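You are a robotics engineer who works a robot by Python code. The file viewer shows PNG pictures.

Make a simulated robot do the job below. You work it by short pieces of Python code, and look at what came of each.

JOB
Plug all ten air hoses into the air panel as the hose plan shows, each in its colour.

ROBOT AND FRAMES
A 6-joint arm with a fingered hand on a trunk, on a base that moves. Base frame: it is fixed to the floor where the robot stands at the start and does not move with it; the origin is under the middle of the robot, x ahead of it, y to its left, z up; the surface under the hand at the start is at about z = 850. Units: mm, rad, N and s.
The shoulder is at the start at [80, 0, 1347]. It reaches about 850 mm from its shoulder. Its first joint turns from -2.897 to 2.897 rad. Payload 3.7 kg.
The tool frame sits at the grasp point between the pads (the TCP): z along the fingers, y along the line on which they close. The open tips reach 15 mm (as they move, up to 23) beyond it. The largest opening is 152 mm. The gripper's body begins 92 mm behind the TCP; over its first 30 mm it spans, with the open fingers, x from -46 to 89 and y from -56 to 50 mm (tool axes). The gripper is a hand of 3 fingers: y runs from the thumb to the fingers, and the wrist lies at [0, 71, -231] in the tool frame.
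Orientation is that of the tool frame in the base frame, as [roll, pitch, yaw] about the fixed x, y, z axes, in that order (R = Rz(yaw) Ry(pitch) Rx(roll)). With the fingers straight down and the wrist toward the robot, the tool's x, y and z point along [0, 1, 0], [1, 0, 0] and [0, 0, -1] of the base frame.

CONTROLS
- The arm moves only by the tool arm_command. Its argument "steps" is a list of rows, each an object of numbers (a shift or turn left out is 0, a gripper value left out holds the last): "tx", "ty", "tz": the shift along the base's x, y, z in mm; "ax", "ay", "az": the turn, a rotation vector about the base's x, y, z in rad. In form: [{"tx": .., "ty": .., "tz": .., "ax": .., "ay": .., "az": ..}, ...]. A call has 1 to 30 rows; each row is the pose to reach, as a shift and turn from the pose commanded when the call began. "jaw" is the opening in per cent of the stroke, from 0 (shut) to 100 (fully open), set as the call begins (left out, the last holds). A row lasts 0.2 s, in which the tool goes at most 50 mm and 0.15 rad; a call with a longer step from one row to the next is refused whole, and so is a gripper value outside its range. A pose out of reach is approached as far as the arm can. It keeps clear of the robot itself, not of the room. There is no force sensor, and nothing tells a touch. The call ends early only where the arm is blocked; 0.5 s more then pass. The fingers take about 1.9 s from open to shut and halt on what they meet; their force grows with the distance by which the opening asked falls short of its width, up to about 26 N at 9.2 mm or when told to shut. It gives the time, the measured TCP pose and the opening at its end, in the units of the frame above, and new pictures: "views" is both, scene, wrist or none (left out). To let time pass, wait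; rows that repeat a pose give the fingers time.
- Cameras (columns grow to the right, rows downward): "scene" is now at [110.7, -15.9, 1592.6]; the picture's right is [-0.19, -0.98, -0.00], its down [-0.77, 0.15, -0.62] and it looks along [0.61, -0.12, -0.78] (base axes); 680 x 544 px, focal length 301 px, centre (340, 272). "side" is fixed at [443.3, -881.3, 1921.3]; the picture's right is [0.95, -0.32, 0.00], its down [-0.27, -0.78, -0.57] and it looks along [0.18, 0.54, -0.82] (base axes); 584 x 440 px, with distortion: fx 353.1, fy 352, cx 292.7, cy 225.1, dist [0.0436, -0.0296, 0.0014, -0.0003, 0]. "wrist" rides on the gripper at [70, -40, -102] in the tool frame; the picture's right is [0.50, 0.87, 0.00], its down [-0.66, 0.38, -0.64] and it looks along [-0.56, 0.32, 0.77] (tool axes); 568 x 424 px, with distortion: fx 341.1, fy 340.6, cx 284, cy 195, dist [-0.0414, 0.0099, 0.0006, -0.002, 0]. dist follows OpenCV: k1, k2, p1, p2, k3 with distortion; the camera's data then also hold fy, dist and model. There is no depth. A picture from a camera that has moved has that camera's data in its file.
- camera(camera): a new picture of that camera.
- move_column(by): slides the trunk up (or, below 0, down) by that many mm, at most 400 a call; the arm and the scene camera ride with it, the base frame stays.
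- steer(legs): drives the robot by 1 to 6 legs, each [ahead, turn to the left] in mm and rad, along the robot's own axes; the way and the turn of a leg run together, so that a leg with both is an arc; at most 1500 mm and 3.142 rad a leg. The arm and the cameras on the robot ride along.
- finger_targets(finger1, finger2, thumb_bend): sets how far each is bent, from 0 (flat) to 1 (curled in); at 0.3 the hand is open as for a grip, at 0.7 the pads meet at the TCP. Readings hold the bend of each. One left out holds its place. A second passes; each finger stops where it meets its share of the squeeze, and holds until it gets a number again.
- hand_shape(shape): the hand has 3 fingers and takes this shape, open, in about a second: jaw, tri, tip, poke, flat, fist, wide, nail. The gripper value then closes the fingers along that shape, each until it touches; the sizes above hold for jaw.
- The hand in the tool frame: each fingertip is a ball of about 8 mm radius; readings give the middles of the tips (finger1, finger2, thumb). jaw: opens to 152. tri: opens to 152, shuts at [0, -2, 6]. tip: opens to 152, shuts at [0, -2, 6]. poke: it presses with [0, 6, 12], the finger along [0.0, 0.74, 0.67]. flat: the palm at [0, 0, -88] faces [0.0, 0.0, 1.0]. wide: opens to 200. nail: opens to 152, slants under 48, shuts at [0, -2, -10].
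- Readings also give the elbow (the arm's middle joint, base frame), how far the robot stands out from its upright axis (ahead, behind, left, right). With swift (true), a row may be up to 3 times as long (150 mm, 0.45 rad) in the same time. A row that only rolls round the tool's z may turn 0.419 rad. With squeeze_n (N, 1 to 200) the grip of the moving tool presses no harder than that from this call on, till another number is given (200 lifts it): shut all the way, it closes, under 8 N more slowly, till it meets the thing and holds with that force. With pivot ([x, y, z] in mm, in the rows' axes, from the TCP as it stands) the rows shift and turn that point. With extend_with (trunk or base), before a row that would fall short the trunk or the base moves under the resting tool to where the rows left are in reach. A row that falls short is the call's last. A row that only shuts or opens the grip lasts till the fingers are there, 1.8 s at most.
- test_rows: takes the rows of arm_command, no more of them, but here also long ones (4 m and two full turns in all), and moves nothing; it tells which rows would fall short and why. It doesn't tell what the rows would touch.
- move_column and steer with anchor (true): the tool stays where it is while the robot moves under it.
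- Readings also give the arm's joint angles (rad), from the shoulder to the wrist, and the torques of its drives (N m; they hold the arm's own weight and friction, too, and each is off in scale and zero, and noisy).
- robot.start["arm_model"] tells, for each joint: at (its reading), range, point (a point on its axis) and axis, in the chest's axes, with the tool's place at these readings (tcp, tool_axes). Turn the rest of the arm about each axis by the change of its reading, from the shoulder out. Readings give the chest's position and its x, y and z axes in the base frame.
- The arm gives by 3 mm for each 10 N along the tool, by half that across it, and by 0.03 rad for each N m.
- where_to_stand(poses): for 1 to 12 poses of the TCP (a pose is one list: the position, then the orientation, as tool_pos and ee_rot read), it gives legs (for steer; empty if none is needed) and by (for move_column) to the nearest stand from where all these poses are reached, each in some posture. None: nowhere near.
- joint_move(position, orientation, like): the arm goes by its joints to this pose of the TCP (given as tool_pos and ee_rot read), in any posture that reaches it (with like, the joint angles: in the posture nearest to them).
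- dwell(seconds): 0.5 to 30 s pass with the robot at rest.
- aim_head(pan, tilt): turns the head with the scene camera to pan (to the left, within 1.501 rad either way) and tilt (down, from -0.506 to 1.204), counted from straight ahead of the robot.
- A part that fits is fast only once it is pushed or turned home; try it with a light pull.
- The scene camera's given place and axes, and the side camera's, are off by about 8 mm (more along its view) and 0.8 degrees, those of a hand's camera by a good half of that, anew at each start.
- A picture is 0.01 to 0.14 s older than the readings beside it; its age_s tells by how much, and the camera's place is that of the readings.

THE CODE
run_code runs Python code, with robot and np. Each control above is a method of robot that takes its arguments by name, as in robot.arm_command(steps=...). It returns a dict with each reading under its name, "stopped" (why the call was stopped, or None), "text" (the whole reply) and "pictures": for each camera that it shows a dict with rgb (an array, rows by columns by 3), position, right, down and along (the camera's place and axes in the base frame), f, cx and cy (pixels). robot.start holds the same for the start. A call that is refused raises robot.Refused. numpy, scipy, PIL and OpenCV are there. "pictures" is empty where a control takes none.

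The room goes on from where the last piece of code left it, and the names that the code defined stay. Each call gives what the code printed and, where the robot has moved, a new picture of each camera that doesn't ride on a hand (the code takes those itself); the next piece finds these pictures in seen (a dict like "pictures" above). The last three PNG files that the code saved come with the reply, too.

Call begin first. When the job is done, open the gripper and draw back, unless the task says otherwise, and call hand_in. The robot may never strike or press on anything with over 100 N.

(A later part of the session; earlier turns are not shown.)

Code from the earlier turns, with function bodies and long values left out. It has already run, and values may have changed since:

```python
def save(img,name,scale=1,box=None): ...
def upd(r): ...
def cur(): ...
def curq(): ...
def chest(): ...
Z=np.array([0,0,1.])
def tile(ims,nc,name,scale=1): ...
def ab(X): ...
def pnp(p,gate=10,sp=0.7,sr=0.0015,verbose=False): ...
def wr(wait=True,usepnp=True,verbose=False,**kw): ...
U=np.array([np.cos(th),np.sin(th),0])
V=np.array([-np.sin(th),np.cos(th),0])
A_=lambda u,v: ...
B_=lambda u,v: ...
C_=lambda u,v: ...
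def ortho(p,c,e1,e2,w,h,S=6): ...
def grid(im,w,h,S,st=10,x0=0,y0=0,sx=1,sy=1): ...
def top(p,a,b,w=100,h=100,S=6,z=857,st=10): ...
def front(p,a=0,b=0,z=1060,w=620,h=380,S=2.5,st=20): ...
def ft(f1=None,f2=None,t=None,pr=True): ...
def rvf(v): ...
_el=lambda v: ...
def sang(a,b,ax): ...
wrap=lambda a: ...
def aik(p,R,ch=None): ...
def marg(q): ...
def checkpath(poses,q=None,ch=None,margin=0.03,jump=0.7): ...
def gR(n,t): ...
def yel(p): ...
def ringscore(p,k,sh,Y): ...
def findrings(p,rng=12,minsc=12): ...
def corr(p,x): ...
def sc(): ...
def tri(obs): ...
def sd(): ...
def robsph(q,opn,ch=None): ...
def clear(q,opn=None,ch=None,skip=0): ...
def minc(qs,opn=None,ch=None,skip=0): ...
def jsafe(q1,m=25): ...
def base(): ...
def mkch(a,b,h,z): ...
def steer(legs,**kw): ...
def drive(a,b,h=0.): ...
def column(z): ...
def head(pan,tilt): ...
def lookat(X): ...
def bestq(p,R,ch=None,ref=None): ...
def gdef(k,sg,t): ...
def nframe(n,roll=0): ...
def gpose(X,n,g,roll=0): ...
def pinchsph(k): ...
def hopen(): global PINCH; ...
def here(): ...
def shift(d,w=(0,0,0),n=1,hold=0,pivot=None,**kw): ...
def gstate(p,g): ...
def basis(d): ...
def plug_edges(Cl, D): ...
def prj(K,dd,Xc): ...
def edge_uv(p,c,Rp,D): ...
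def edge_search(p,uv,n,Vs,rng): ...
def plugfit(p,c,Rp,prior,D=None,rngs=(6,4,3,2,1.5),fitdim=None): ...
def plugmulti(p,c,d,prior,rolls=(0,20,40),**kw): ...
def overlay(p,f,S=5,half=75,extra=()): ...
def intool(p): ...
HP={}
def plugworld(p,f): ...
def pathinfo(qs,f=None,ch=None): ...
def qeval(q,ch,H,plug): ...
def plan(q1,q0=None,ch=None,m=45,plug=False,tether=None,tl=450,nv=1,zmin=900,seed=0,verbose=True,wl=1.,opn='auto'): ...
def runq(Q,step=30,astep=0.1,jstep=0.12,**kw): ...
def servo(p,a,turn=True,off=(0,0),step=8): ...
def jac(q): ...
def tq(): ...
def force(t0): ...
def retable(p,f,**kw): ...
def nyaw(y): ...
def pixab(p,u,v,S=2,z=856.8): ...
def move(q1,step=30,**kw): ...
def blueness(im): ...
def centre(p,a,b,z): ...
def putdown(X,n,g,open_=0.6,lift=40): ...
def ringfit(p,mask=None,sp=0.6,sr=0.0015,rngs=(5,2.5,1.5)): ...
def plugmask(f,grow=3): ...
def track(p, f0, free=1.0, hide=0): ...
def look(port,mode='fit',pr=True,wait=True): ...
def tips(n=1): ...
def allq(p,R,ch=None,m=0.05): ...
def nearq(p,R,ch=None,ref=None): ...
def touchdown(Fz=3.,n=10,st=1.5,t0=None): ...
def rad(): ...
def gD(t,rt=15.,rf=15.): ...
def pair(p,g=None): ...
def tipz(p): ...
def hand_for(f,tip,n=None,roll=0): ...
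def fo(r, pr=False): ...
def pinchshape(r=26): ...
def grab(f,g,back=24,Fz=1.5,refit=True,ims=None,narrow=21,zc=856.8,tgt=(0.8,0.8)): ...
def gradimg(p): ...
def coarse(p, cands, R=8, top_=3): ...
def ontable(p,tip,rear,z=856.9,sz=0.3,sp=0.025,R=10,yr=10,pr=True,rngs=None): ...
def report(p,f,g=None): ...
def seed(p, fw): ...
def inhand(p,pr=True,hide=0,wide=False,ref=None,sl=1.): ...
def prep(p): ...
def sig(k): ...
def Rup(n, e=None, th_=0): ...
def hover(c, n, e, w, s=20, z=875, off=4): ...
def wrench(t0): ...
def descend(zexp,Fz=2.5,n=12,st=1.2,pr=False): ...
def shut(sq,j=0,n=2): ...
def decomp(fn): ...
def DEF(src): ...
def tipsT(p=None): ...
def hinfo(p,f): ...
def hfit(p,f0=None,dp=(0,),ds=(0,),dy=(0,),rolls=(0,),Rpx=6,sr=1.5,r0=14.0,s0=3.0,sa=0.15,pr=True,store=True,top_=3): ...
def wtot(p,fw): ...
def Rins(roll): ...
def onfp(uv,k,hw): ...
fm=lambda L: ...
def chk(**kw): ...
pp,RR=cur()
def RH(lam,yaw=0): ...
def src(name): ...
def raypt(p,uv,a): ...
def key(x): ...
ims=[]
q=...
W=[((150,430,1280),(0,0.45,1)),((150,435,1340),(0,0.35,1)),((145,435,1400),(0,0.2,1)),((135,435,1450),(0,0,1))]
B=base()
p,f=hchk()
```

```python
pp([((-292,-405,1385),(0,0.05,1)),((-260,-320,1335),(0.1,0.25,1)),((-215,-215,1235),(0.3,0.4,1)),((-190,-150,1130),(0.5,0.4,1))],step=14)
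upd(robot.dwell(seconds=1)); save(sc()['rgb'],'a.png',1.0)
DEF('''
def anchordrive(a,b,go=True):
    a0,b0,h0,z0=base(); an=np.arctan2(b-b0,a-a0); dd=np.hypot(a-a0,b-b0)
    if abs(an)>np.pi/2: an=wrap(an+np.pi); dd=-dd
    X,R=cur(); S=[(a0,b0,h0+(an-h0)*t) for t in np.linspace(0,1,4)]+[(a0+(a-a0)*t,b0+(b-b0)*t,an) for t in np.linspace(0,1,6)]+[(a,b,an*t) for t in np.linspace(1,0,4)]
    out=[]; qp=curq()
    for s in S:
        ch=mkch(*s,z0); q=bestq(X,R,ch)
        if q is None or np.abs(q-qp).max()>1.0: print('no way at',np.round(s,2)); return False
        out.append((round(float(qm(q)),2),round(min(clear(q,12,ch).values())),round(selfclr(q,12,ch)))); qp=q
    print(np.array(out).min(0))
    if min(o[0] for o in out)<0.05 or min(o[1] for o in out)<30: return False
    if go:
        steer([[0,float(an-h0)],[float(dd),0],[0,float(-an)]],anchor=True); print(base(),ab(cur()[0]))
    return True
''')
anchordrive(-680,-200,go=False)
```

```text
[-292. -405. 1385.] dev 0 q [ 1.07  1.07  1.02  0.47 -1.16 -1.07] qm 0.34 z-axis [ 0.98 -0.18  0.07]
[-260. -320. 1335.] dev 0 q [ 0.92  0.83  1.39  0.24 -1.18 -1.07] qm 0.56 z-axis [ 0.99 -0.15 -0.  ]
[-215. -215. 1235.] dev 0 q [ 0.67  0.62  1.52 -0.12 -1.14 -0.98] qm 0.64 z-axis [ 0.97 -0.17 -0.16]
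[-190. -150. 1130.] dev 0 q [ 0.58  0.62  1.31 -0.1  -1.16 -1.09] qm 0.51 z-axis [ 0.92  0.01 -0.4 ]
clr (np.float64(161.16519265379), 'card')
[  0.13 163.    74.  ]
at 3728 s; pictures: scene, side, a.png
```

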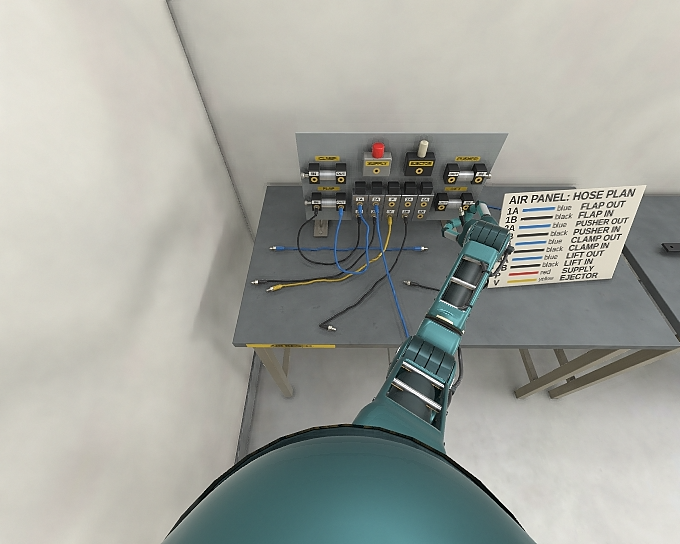

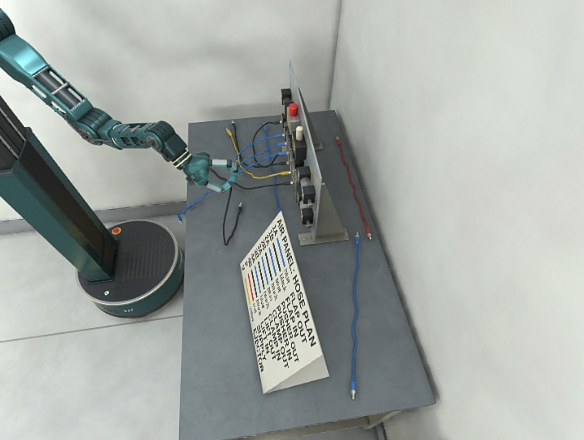

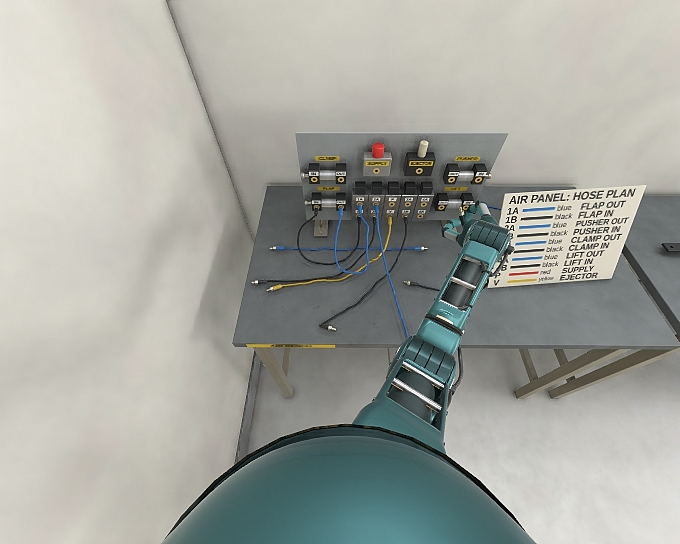

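```python
pp([((-225,-250,1260),(0.2,0.2,1)),((-270,-400,1380),(0,0,1)),((-295,-520,1410),(0,0,1))],step=16,pr=False); upd(robot.dwell(seconds=1.5))
ims=[sd()['rgb'][100:400,100:340]]
pp([((-295,-470,1385),(0,0.2,1)),((-275,-370,1368),(0.05,0.4,1)),((-245,-270,1320),(0.15,0.6,1))],step=14,pr=False); ims.append(sd()['rgb'][100:400,100:340])
pp([((-215,-190,1240),(0.3,0.6,1)),((-190,-140,1130),(0.5,0.5,1))],step=14,pr=False); upd(robot.dwell(seconds=1)); ims.append(sd()['rgb'][100:400,100:340])
tile(ims,3,'a.png',2)
anchordrive(-680,-200,go=False)
```

```text
no pose at 2
Traceback (most recent call last):
  File "code495", line 1, in <module>
    pp([((-225,-250,1260),(0.2,0.2,1)),((-270,-400,1380),(0,0,1)),((-295,-520,1410),(0,0,1))],step=16,pr=False); upd(robot.dwell(seconds=1.5))
    ~~^^^^^^^^^^^^^^^^^^^^^^^^^^^^^^^^^^^^^^^^^^^^^^^^^^^^^^^^^^^^^^^^^^^^^^^^^^^^^^^^^^^^^^^^^^^^^^^^^^^^^^^^^
Halt
at 3728 s; pictures: none, as the robot has not moved
```

```python
pp([((-225,-250,1260),(0.2,0.2,1)),((-270,-380,1380),(0,0,1)),((-300,-470,1410),(0,0,1))],step=16,pr=False); upd(robot.dwell(seconds=1.5))
ims=[sd()['rgb'][100:400,100:340]]
pp([((-295,-410,1388),(0,0.2,1)),((-275,-320,1368),(0.05,0.4,1)),((-245,-225,1320),(0.15,0.6,1))],step=14,pr=False); ims.append(sd()['rgb'][100:400,100:340])
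pp([((-215,-150,1245),(0.3,0.6,1)),((-190,-100,1140),(0.5,0.5,1))],step=14,pr=False); upd(robot.dwell(seconds=1)); ims.append(sd()['rgb'][100:400,100:340])
tile(ims,3,'a.png',2)
anchordrive(-680,-200,go=False)
```

```text
clr (np.float64(158.91516321508206), 'card')
clr (np.float64(251.36526921619185), 'plate')
clr (np.float64(169.94237739463725), 'panel')
[  0.08 170.    59.  ]
at 3748 s; pictures: scene, side, a.png
```

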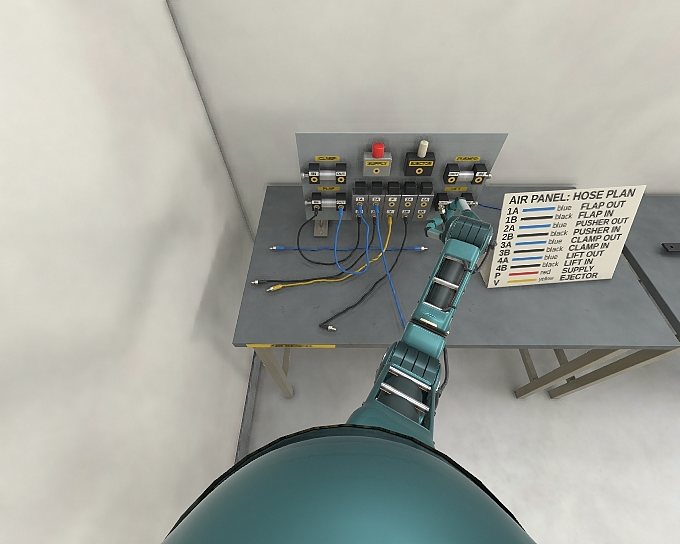

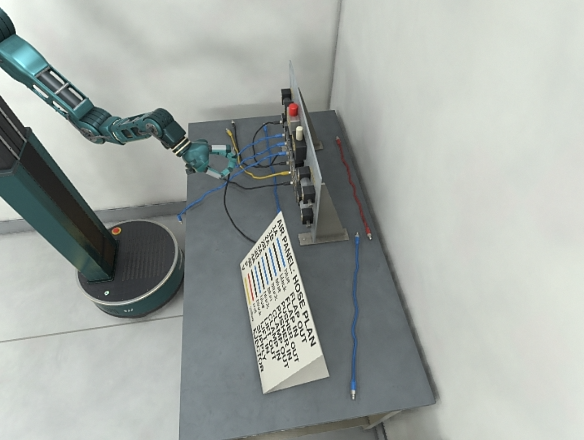

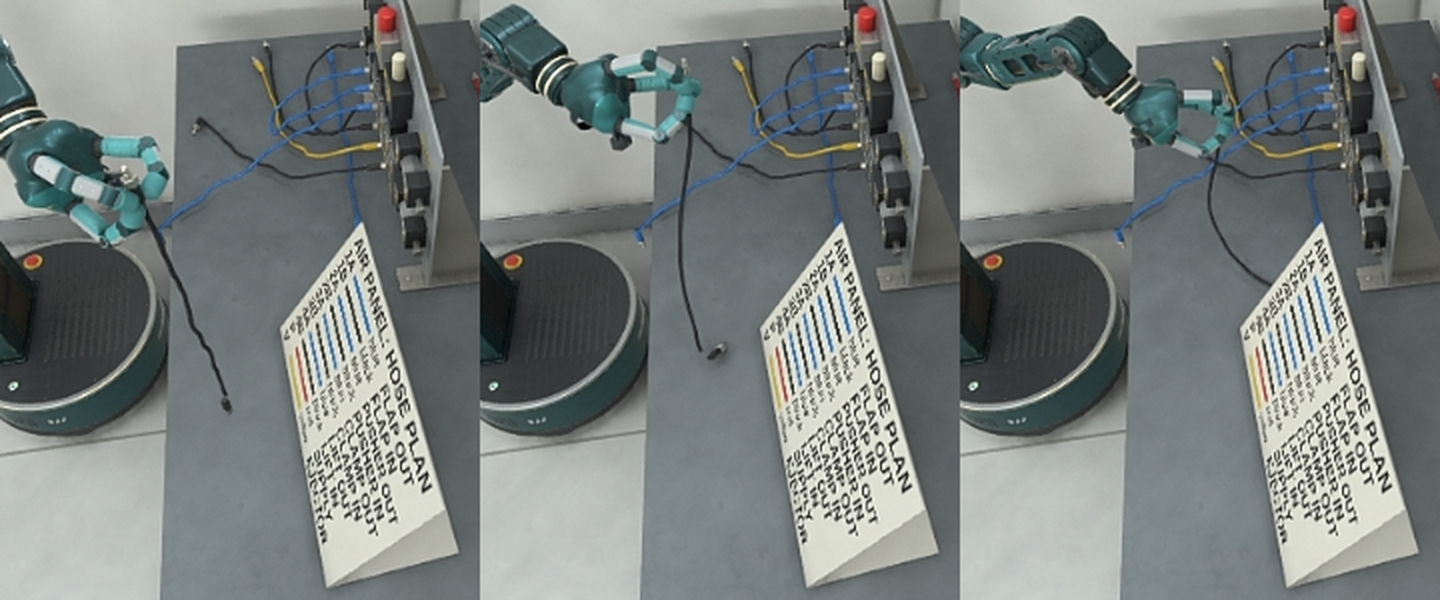

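```python
anchordrive(-680,-200)
p,f=hchk(); save(p['rgb'],'b.png',1.0); survey(b=-200,w=800,a=-190,h=480,S=1.6)
```

```text
[  0.08 170.    59.  ]
(np.float64(-677.2656662109889), np.float64(-199.72348358561047), np.float64(0.0016930997321744634), np.float64(1466.0)) [-191.263 -103.573 1140.7  ]
hand: pivot -2.5 side 4.4 s 32.6 out 4.5 offw 1.8 | tips s [32.7 26.5 38.8] r [13.1 11.3 10.7] score 0.47 n 49 [0.37, 0.34, 0.83, 0.94]
at 3775 s; pictures: scene, side, b.png, s.png
```

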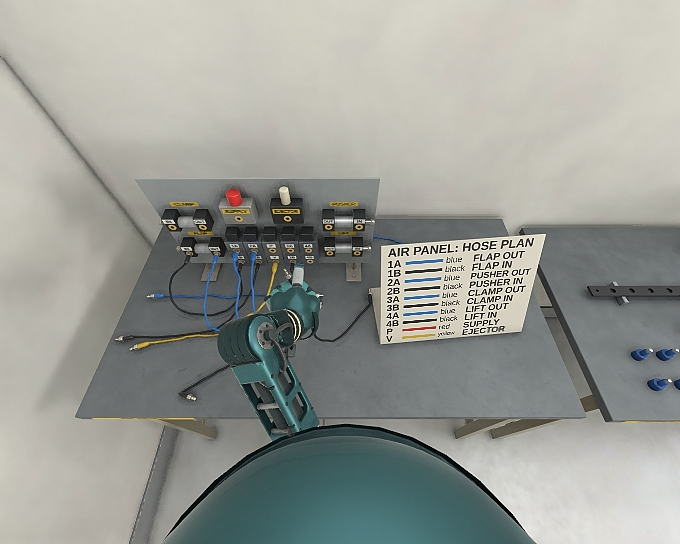

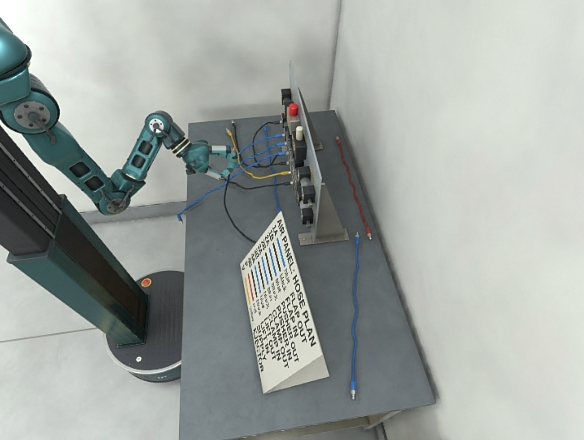

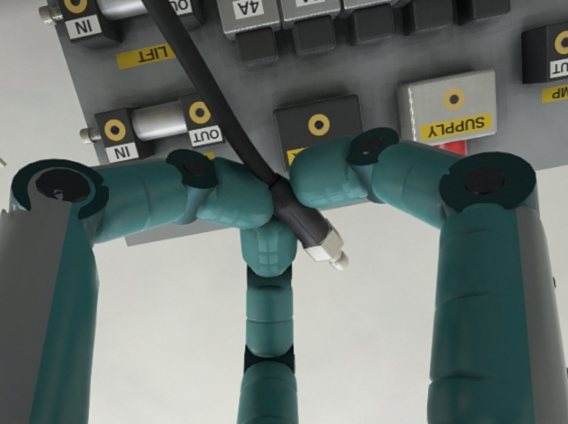

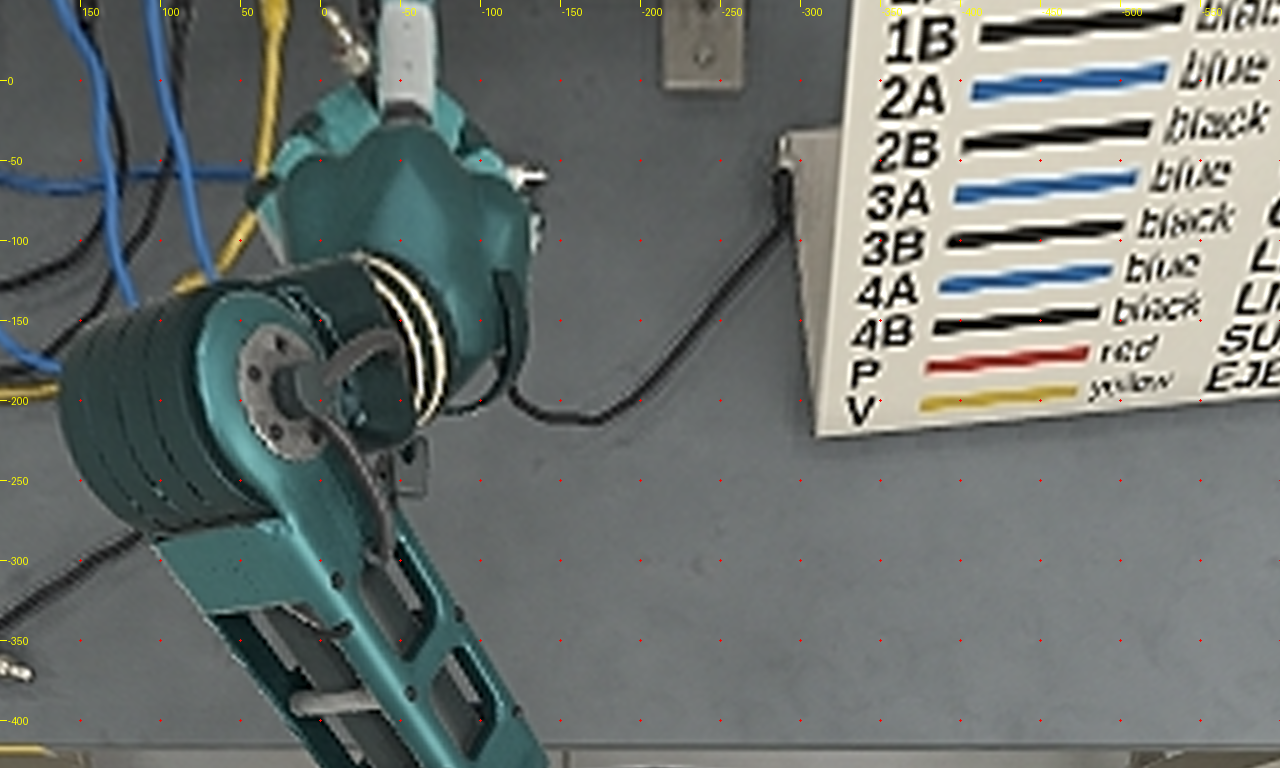

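```python
pp([((-175,-105,1060),(0.6,0.25,0.9)),((-150,-110,1000),(0.7,0.1,0.8)),((-118,-115,968),(0.7,0.0,0.7))],step=12,last=RH(48,0))
p=wr(usepnp=False); f0=dict(HP['f']); 
p,f=hchk(); save(p['rgb'],'b.png',1.2); print(insmarg('4B',35,chest()))
```

```text
[-175. -105. 1060.] dev 0 q [-0.35  0.06  2.12 -0.4  -1.91 -0.44] qm 0.09 z-axis [ 0.77  0.17 -0.61]
[-150. -110. 1000.] dev 20 q [-0.22  0.02  1.9  -0.08 -1.63 -0.07] qm 0.38 z-axis [ 0.82  0.17 -0.54]
[-118. -115.  968.] dev 0 q [-0.23  0.2   1.64 -0.03 -1.7   0.23] qm 0.30 z-axis [ 0.74  0.   -0.67]
clr (np.float64(95.188374847305), 'table')
hand: pivot -2.1 side 5.3 s 32.1 out 3.3 offw 1.7 | tips s [31.9 26.  38.3] r [13.1 10.8  9.9] score 0.69 n 49 [0.77, 0.65, 0.7, 0.11]
0.34
at 3780 s; pictures: scene, side, b.png
```

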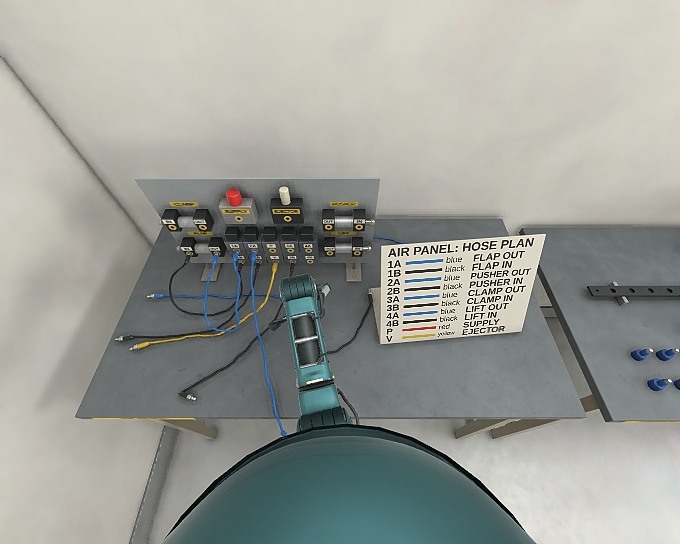

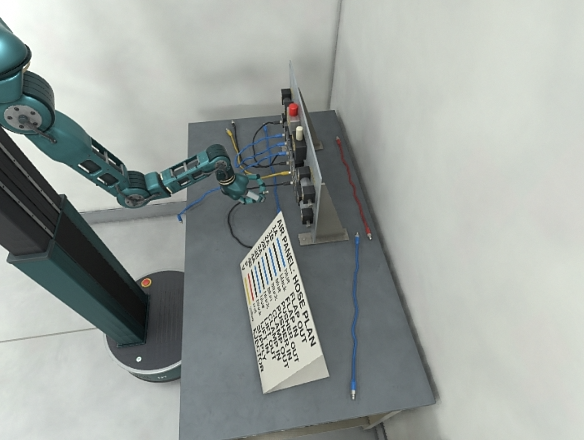

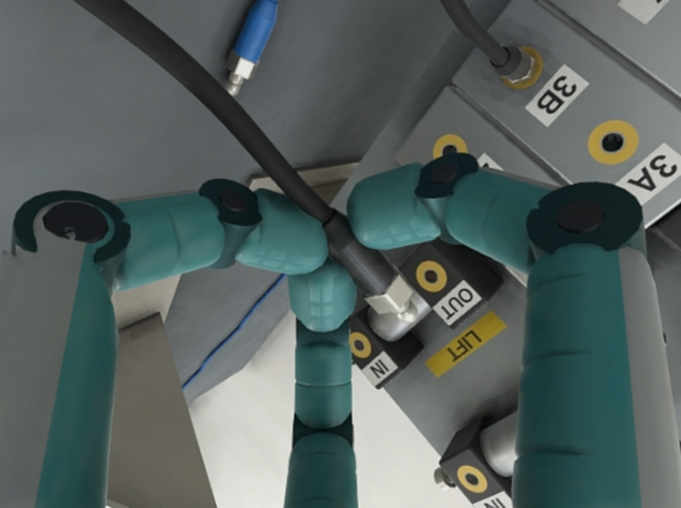

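```python
ok=enter('4B',33,t=0.42)
```

```text
opening 5.8 [[16.6, 9.0, -8.5], [-6.8, 4.1, -12.8], [-0.5, -6.5, -12.8]]
{'thumb_bend': 0.42} bend [0.7, 0.76, 0.38] tips [[16.6, 9.0, -8.5], [-6.4, 4.1, -12.0], [0.2, -48.6, 2.9]] open 46.3
pinch: phi 2.7 side -9.6 s 27.7 out 1.8 ox -1.0 gap 23.8 score 0.67
ent yaw 5.0 handa -3.5 plugs (np.float64(4.7), '3B', 'f0.1') qm None None
fin yaw 3.0 handa -9.5 plugs (np.float64(26.2), '3B', 'f0.0') qm 0.26 {}
check first
at 3783 s; pictures: scene, side, b.png
```

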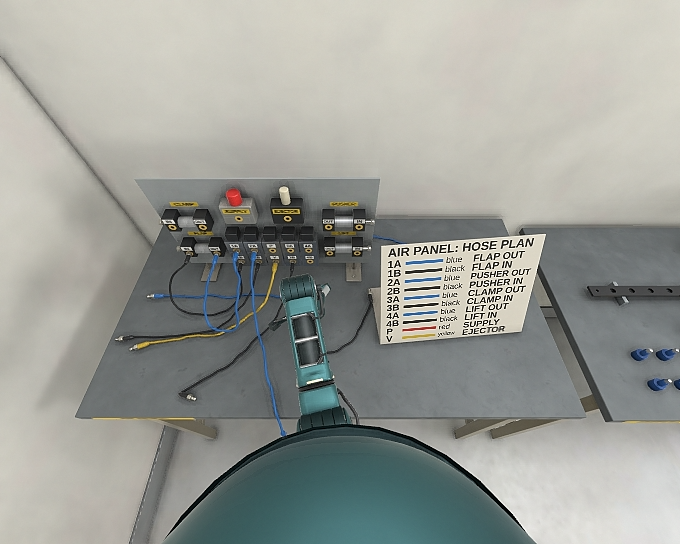

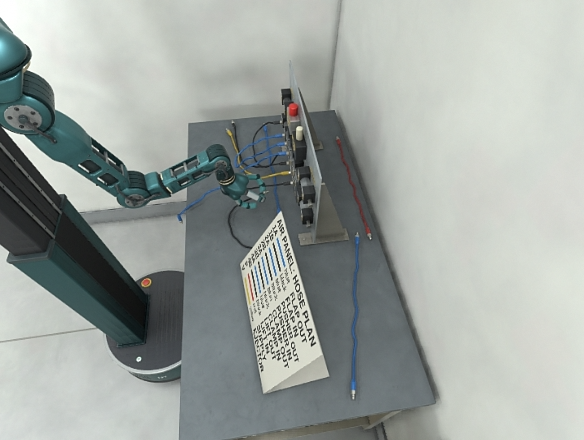

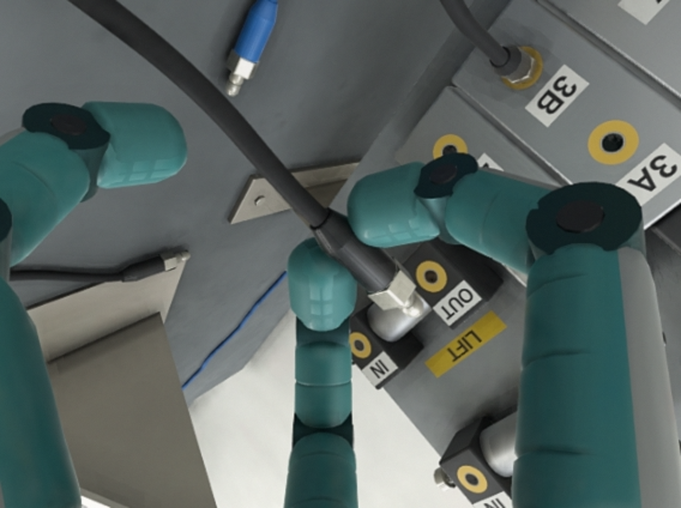

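```python
E=HP['E']
for a0 in (-660,-640,-620,-600):
    print(a0,[None if (q:=bestq(*E[k],mkch(a0,-200,0,1466))) is None else round(qm(q),2) for k in ('ent','fin')])
toa(-635,True)
ok=enter('4B',33,pinch=False)
```

```text
-660 [np.float64(0.15), np.float64(0.33)]
-640 [np.float64(0.27), np.float64(0.41)]
-620 [np.float64(0.35), np.float64(0.47)]
-600 [np.float64(0.42), np.float64(0.53)]
pinch: phi 2.5 side -9.5 s 27.7 out 1.9 ox -1.1 gap 23.8 score 0.69
ent yaw 5.0 handa -3.5 plugs (np.float64(4.7), '3B', 'f0.1') qm 0.29 {}
fin yaw 3.0 handa -9.6 plugs (np.float64(26.2), '3B', 'f0.0') qm 0.43 {}
  ball [-9.7  2.1  0.6] yaw -23.3 pitch 28.7 phi 3.5 score 0.77 rings 120
  ball [-5.3 -0.5  0.3] yaw -23.1 pitch 28.3 phi 4.0 score 0.78 rings 113
  feed [-2.7 -0.5  0. ] F [-0.  -0.   0.1] phi 4.4 sd -7.7
  feed [-0.8 -0.5  0.4] F [ 0.3  0.2 -0.3] phi 4.6 sd -8.2
  feed [-0.2 -0.5  0.4] F [ 0.   0.2 -0.3] phi 3.9 sd -8.5
  feed [ 2.6 -0.5 -0.5] F [ 0.1 -0.1  0.2] phi 5.1 sd -8.2
  feed [ 2.8 -0.5 -0.5] F [ 1.4 -0.6  0.8] phi 4.3 sd -8.5
  feed [ 2.9 -0.5 -0.5] F [ 2.5 -1.3  1.5] phi 2.7 sd -8.7
  feed [ 3.1 -0.5 -0.6] F [ 3.1 -2.1  2.3] phi 2.4 sd -8.7
in True
at 3801 s; pictures: scene, side, b.png, a.png
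```

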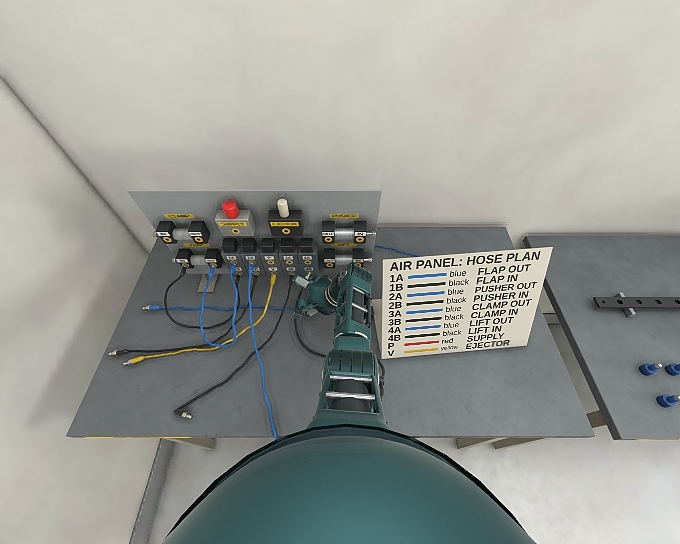

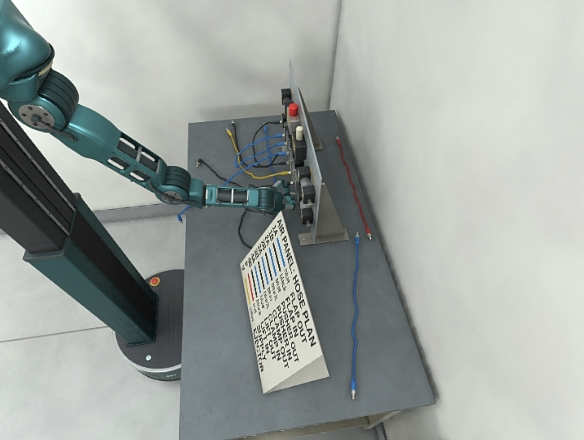

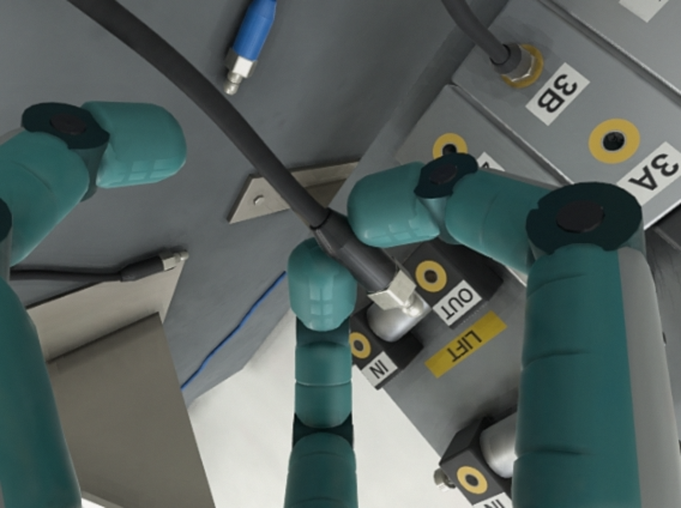

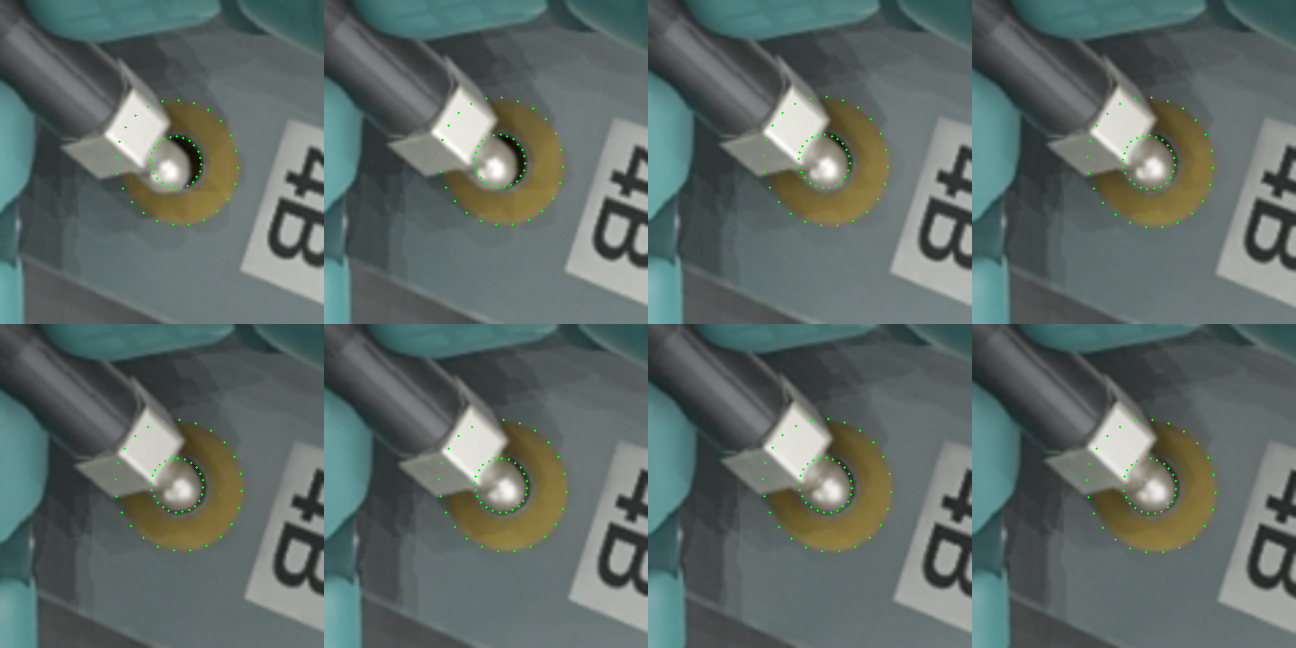

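```python
ims=arc(over=1.0)
p=pstat('4B',HP['E']['tb'],3); tile(ims[-7:]+[p['w']],4,'a.png',0.9); save(p['w'],'b.png',2)
```

```text
arc [-26.9  14.7 -15.8] |34.5| th 42 F [ 4.  -2.6  3. ] Fa 5.6 Fp 0.3 gap 22.9
  arc [-28.9  13.1 -14.3] |34.8| th 38 F [ 3.3 -2.8  3. ] Fa 5.2 Fp 1.2 gap 22.9
  arc [-30.3  11.8 -12.6] |34.9| th 34 F [ 3.8 -2.5  2.7] Fa 5.3 Fp 0.9 gap 22.9
  arc [-31.7  10.1 -10.6] |34.9| th 29 F [ 3.8 -2.2  2.4] Fa 4.9 Fp 1.0 gap 22.9
  arc [-32.9   7.7  -8.7] |34.9| th 24 F [ 4.6 -2.2  2.3] Fa 5.5 Fp 1.1 gap 24.2
  arc [-34.4   5.9  -6. ] |35.4| th 18 F [ 4.4 -2.   2.3] Fa 5.1 Fp 1.6 gap 23.7
  arc [-33.6   4.1  -4.4] |34.1| th 15 F [ 3.1 -2.   1.6] Fa 3.6 Fp 1.6 gap 24.0
  arc [-33.    3.2  -2.3] |33.2| th 12 F [ 4.  -2.   1.9] Fa 4.5 Fp 1.9 gap 24.0
  arc [-32.5   0.1  -0.2] |32.5| th 6 F [ 4.8 -1.9  1.1] Fa 4.9 Fp 1.8 gap 24.0
pinch [-32.5   0.1  -0.2] dep 8.4 F [ 4.6 -1.9  1.2] gap 24.0
at 3814 s; pictures: scene, side, a.png, b.png
```

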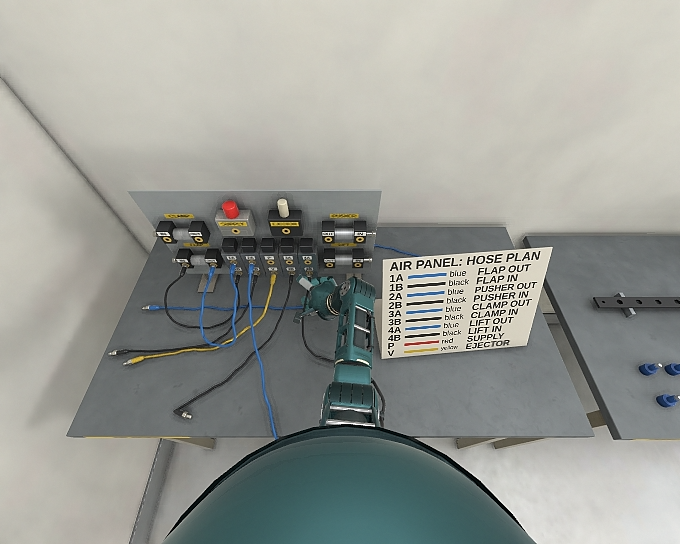

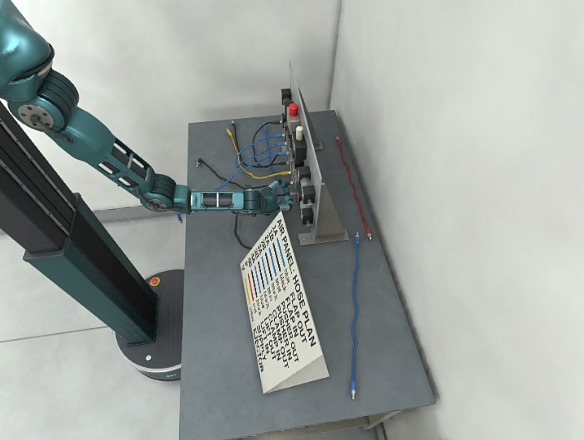

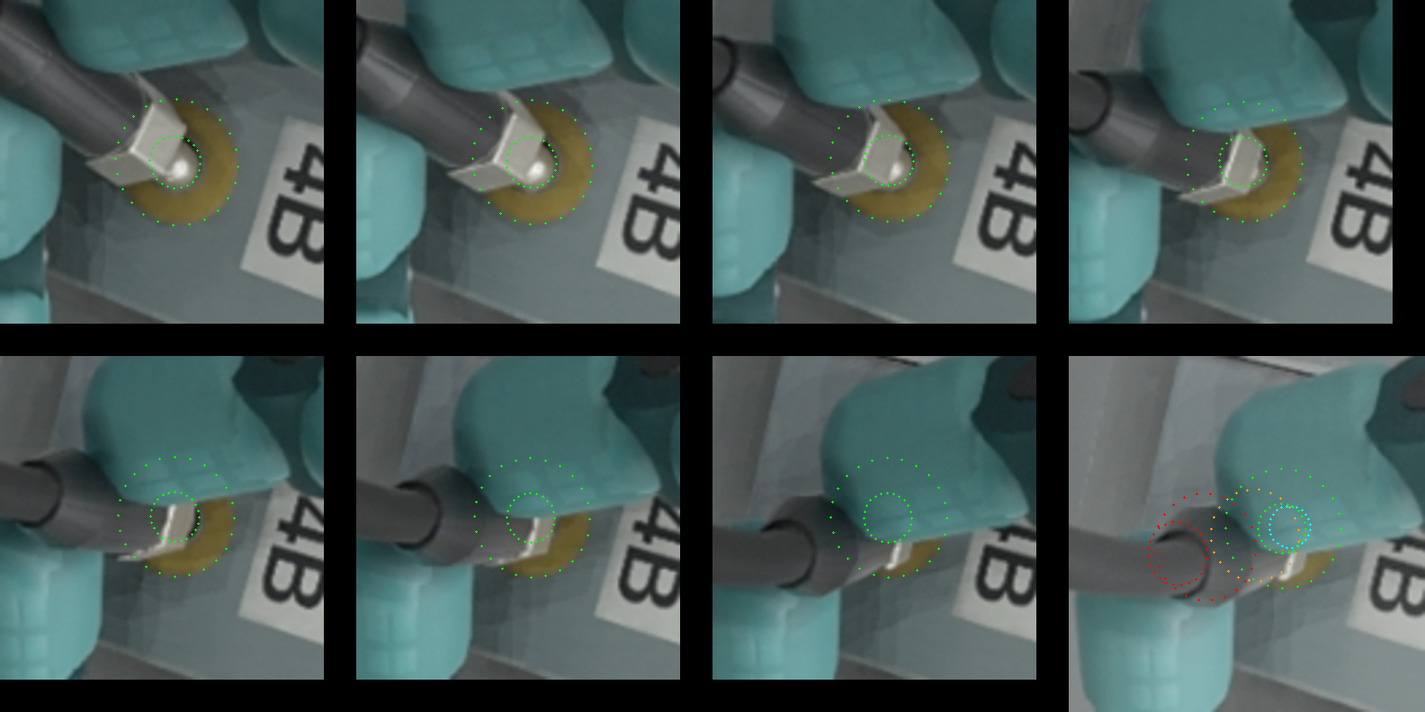

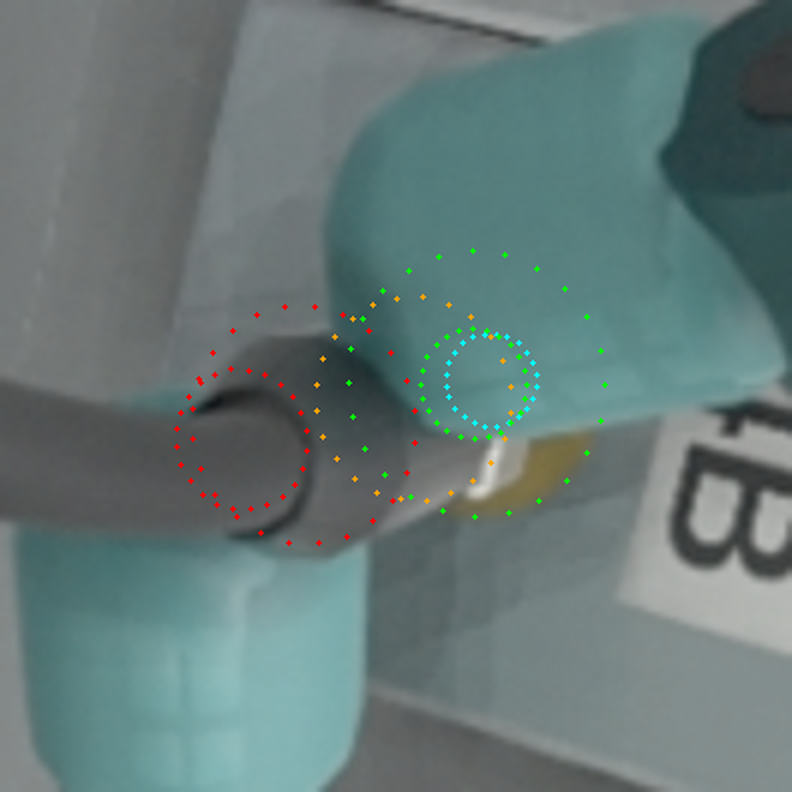

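```python
finish((0.8,-0.2))
```

```text
pinch [-32.5   0.1  -0.2] dep 8.4 F [ 4.7 -1.8  1.1] gap 24.0
pinch [-31.5   0.7  -0.6] dep 9.4 F [ 7.1 -1.7  0.9] gap 24.0
pinch [-28.5   0.4   0.1] dep 12.4 F [ 7.2 -1.7  1.4] gap 23.5
pinch [-27.9   1.6   0.6] dep 13.0 F [ 9.4 -1.6  0.7] gap 24.4
pinch [-27.1   1.4   1.1] dep 13.8 F [10.9 -2.   0.6] gap 23.3
pinch [-25.6   1.5  -0.5] dep 15.4 F [11.5 -2.7  0.2] gap 23.5
pinch [-24.1   1.4   0.5] dep 16.8 F [11.2 -2.7  1.6] gap 23.5
pinch [-22.1   1.4   0. ] dep 18.9 F [10.7 -3.3  1.7] gap 23.5
pinch [-21.    1.5  -0. ] dep 19.9 F [12.  -3.7  2.6] gap 23.5
pinch [-20.    1.9  -0.2] dep 20.9 F [14.5 -3.8  1.7] gap 23.5
handa -0.1
click 0
at 3826 s; pictures: scene, side, a.png
```

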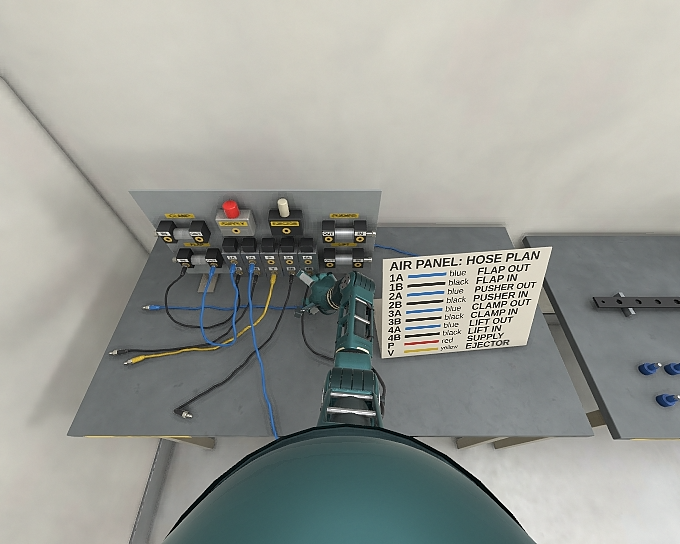

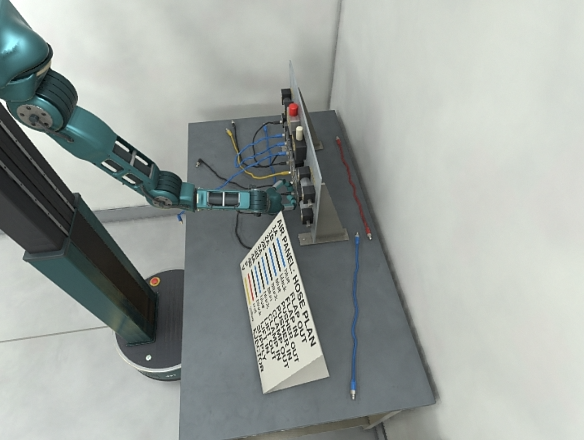

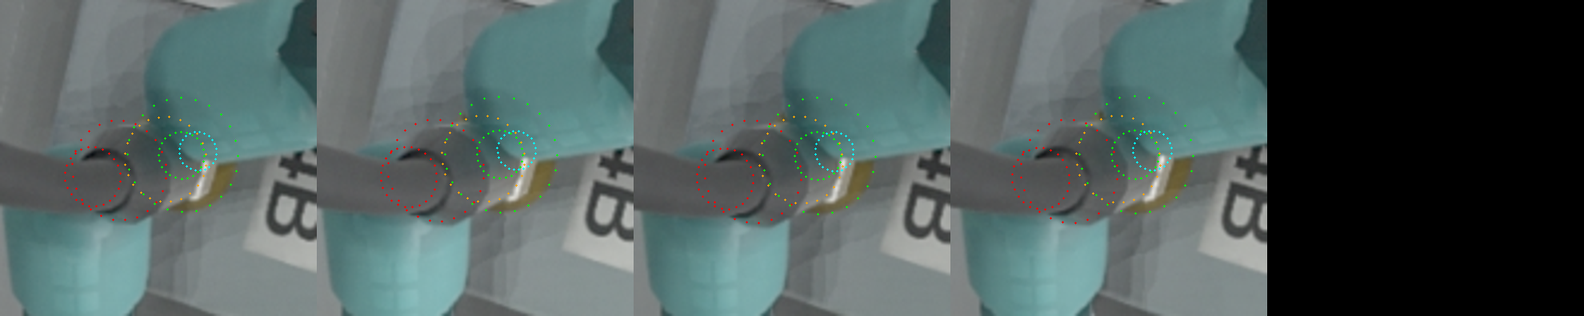

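```python
E=HP['E']; up=E['RO']@Z; sdv=E['RO']@V; prev=pstat('4B',E['tb'],3); a0=prev['e'][0]; clk=False
for d in (-1.5*up+0.8*U,-1.5*up+0.5*U,1.5*sdv,-3*sdv,1.5*sdv+3*up):
    shift(d,hold=2); p=pstat('4B',E['tb'],3); print('   handa %.1f'%handa(p['tp'],p['tR']))
    if p['e'][0]-a0>2.2 or p['Fw'][0]<prev['Fw'][0]-3: clk=True; print('click?'); break
    prev=p
p,fs=letgo(); tile(seatview(p,['4B','3B'])+seatview(p,['4B'],dep=10.5),3,'a.png',1.1); save(p['rgb'],'b.png',1.2)
```

```text
pinch [-20.    2.   -0.2] dep 20.9 F [14.5 -3.9  1.4] gap 23.5
pinch [-19.3   2.5  -0.9] dep 21.7 F [14.4 -4.2 -0.9] gap 23.5
   handa 0.7
pinch [-19.4   3.   -1.9] dep 21.5 F [15.2 -4.1 -1.1] gap 22.7
   handa 1.2
pinch [-19.1   3.5  -2. ] dep 21.8 F [14.5 -1.5 -0.6] gap 22.7
   handa 1.3
pinch [-19.1   3.   -2.3] dep 21.8 F [14.7 -5.4 -1.5] gap 22.7
   handa 1.4
pinch [-18.9   2.7  -1. ] dep 22.1 F [13.3 -5.3  1.7] gap 23.6
   handa 1.3
4B depth 9.8 yaw -1.3 pitch -3.0 score 0.57 n 62
at 3839 s; pictures: scene, side, a.png, b.png
```

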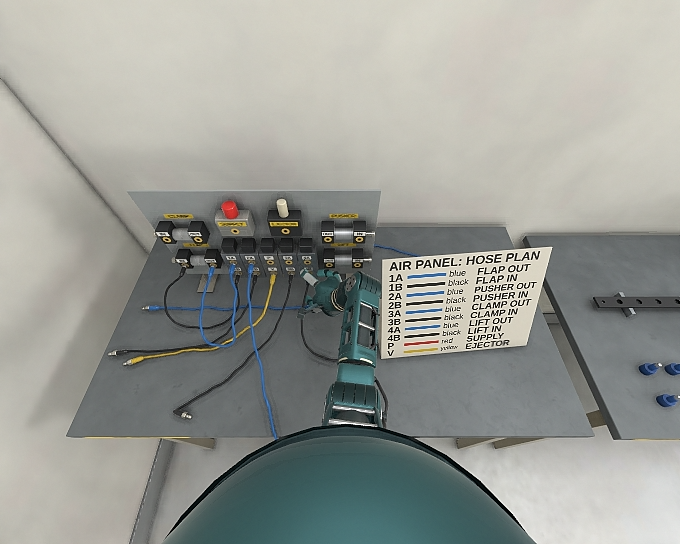

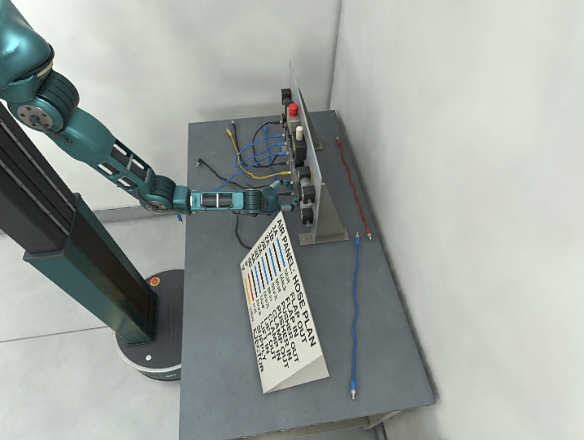

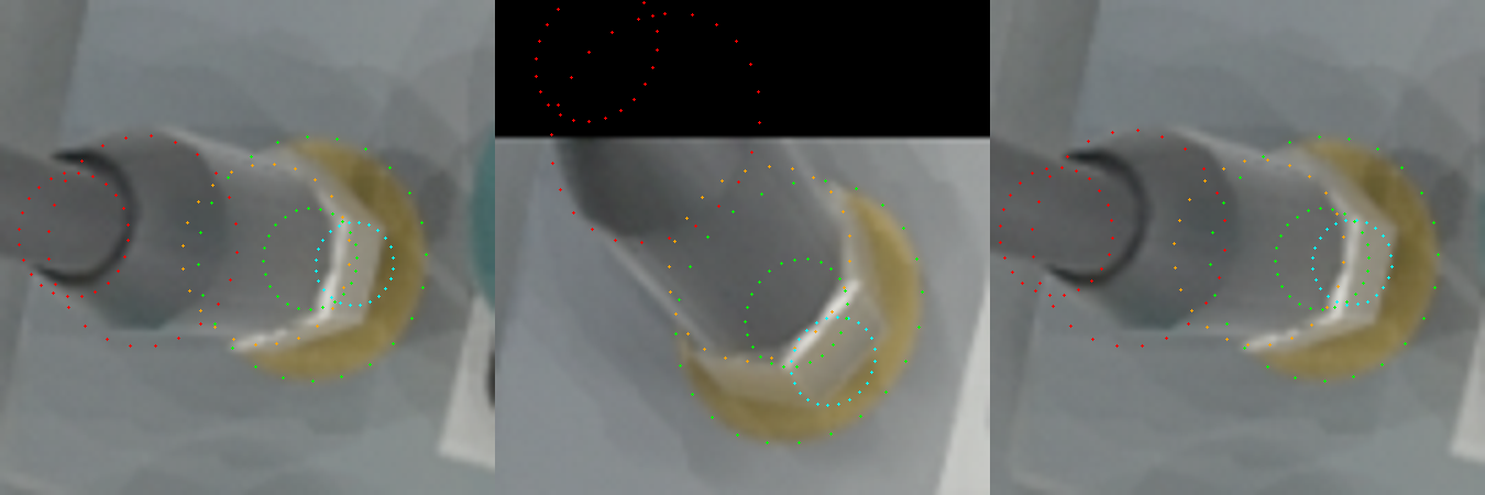

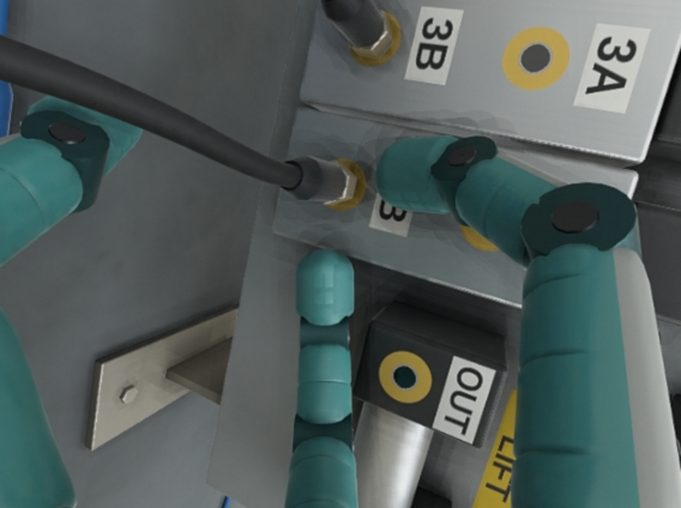

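```python
src('seatlook'); src('camsearch')
shift(-22*U+35*Z,n=4,hold=1); save(wr(usepnp=False)['rgb'],'b.png',1.0)
```

```text
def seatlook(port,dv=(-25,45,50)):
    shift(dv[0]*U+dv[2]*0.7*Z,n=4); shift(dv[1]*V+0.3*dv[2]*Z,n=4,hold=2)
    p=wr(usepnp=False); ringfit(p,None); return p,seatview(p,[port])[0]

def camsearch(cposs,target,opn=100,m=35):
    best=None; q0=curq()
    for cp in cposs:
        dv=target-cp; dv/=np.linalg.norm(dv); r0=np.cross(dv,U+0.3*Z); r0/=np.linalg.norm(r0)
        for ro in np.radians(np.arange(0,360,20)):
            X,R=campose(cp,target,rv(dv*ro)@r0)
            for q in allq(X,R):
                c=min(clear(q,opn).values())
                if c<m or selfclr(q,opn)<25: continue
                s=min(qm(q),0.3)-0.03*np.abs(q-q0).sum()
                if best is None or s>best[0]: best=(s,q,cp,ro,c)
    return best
at 3841 s; pictures: scene, side, b.png
```

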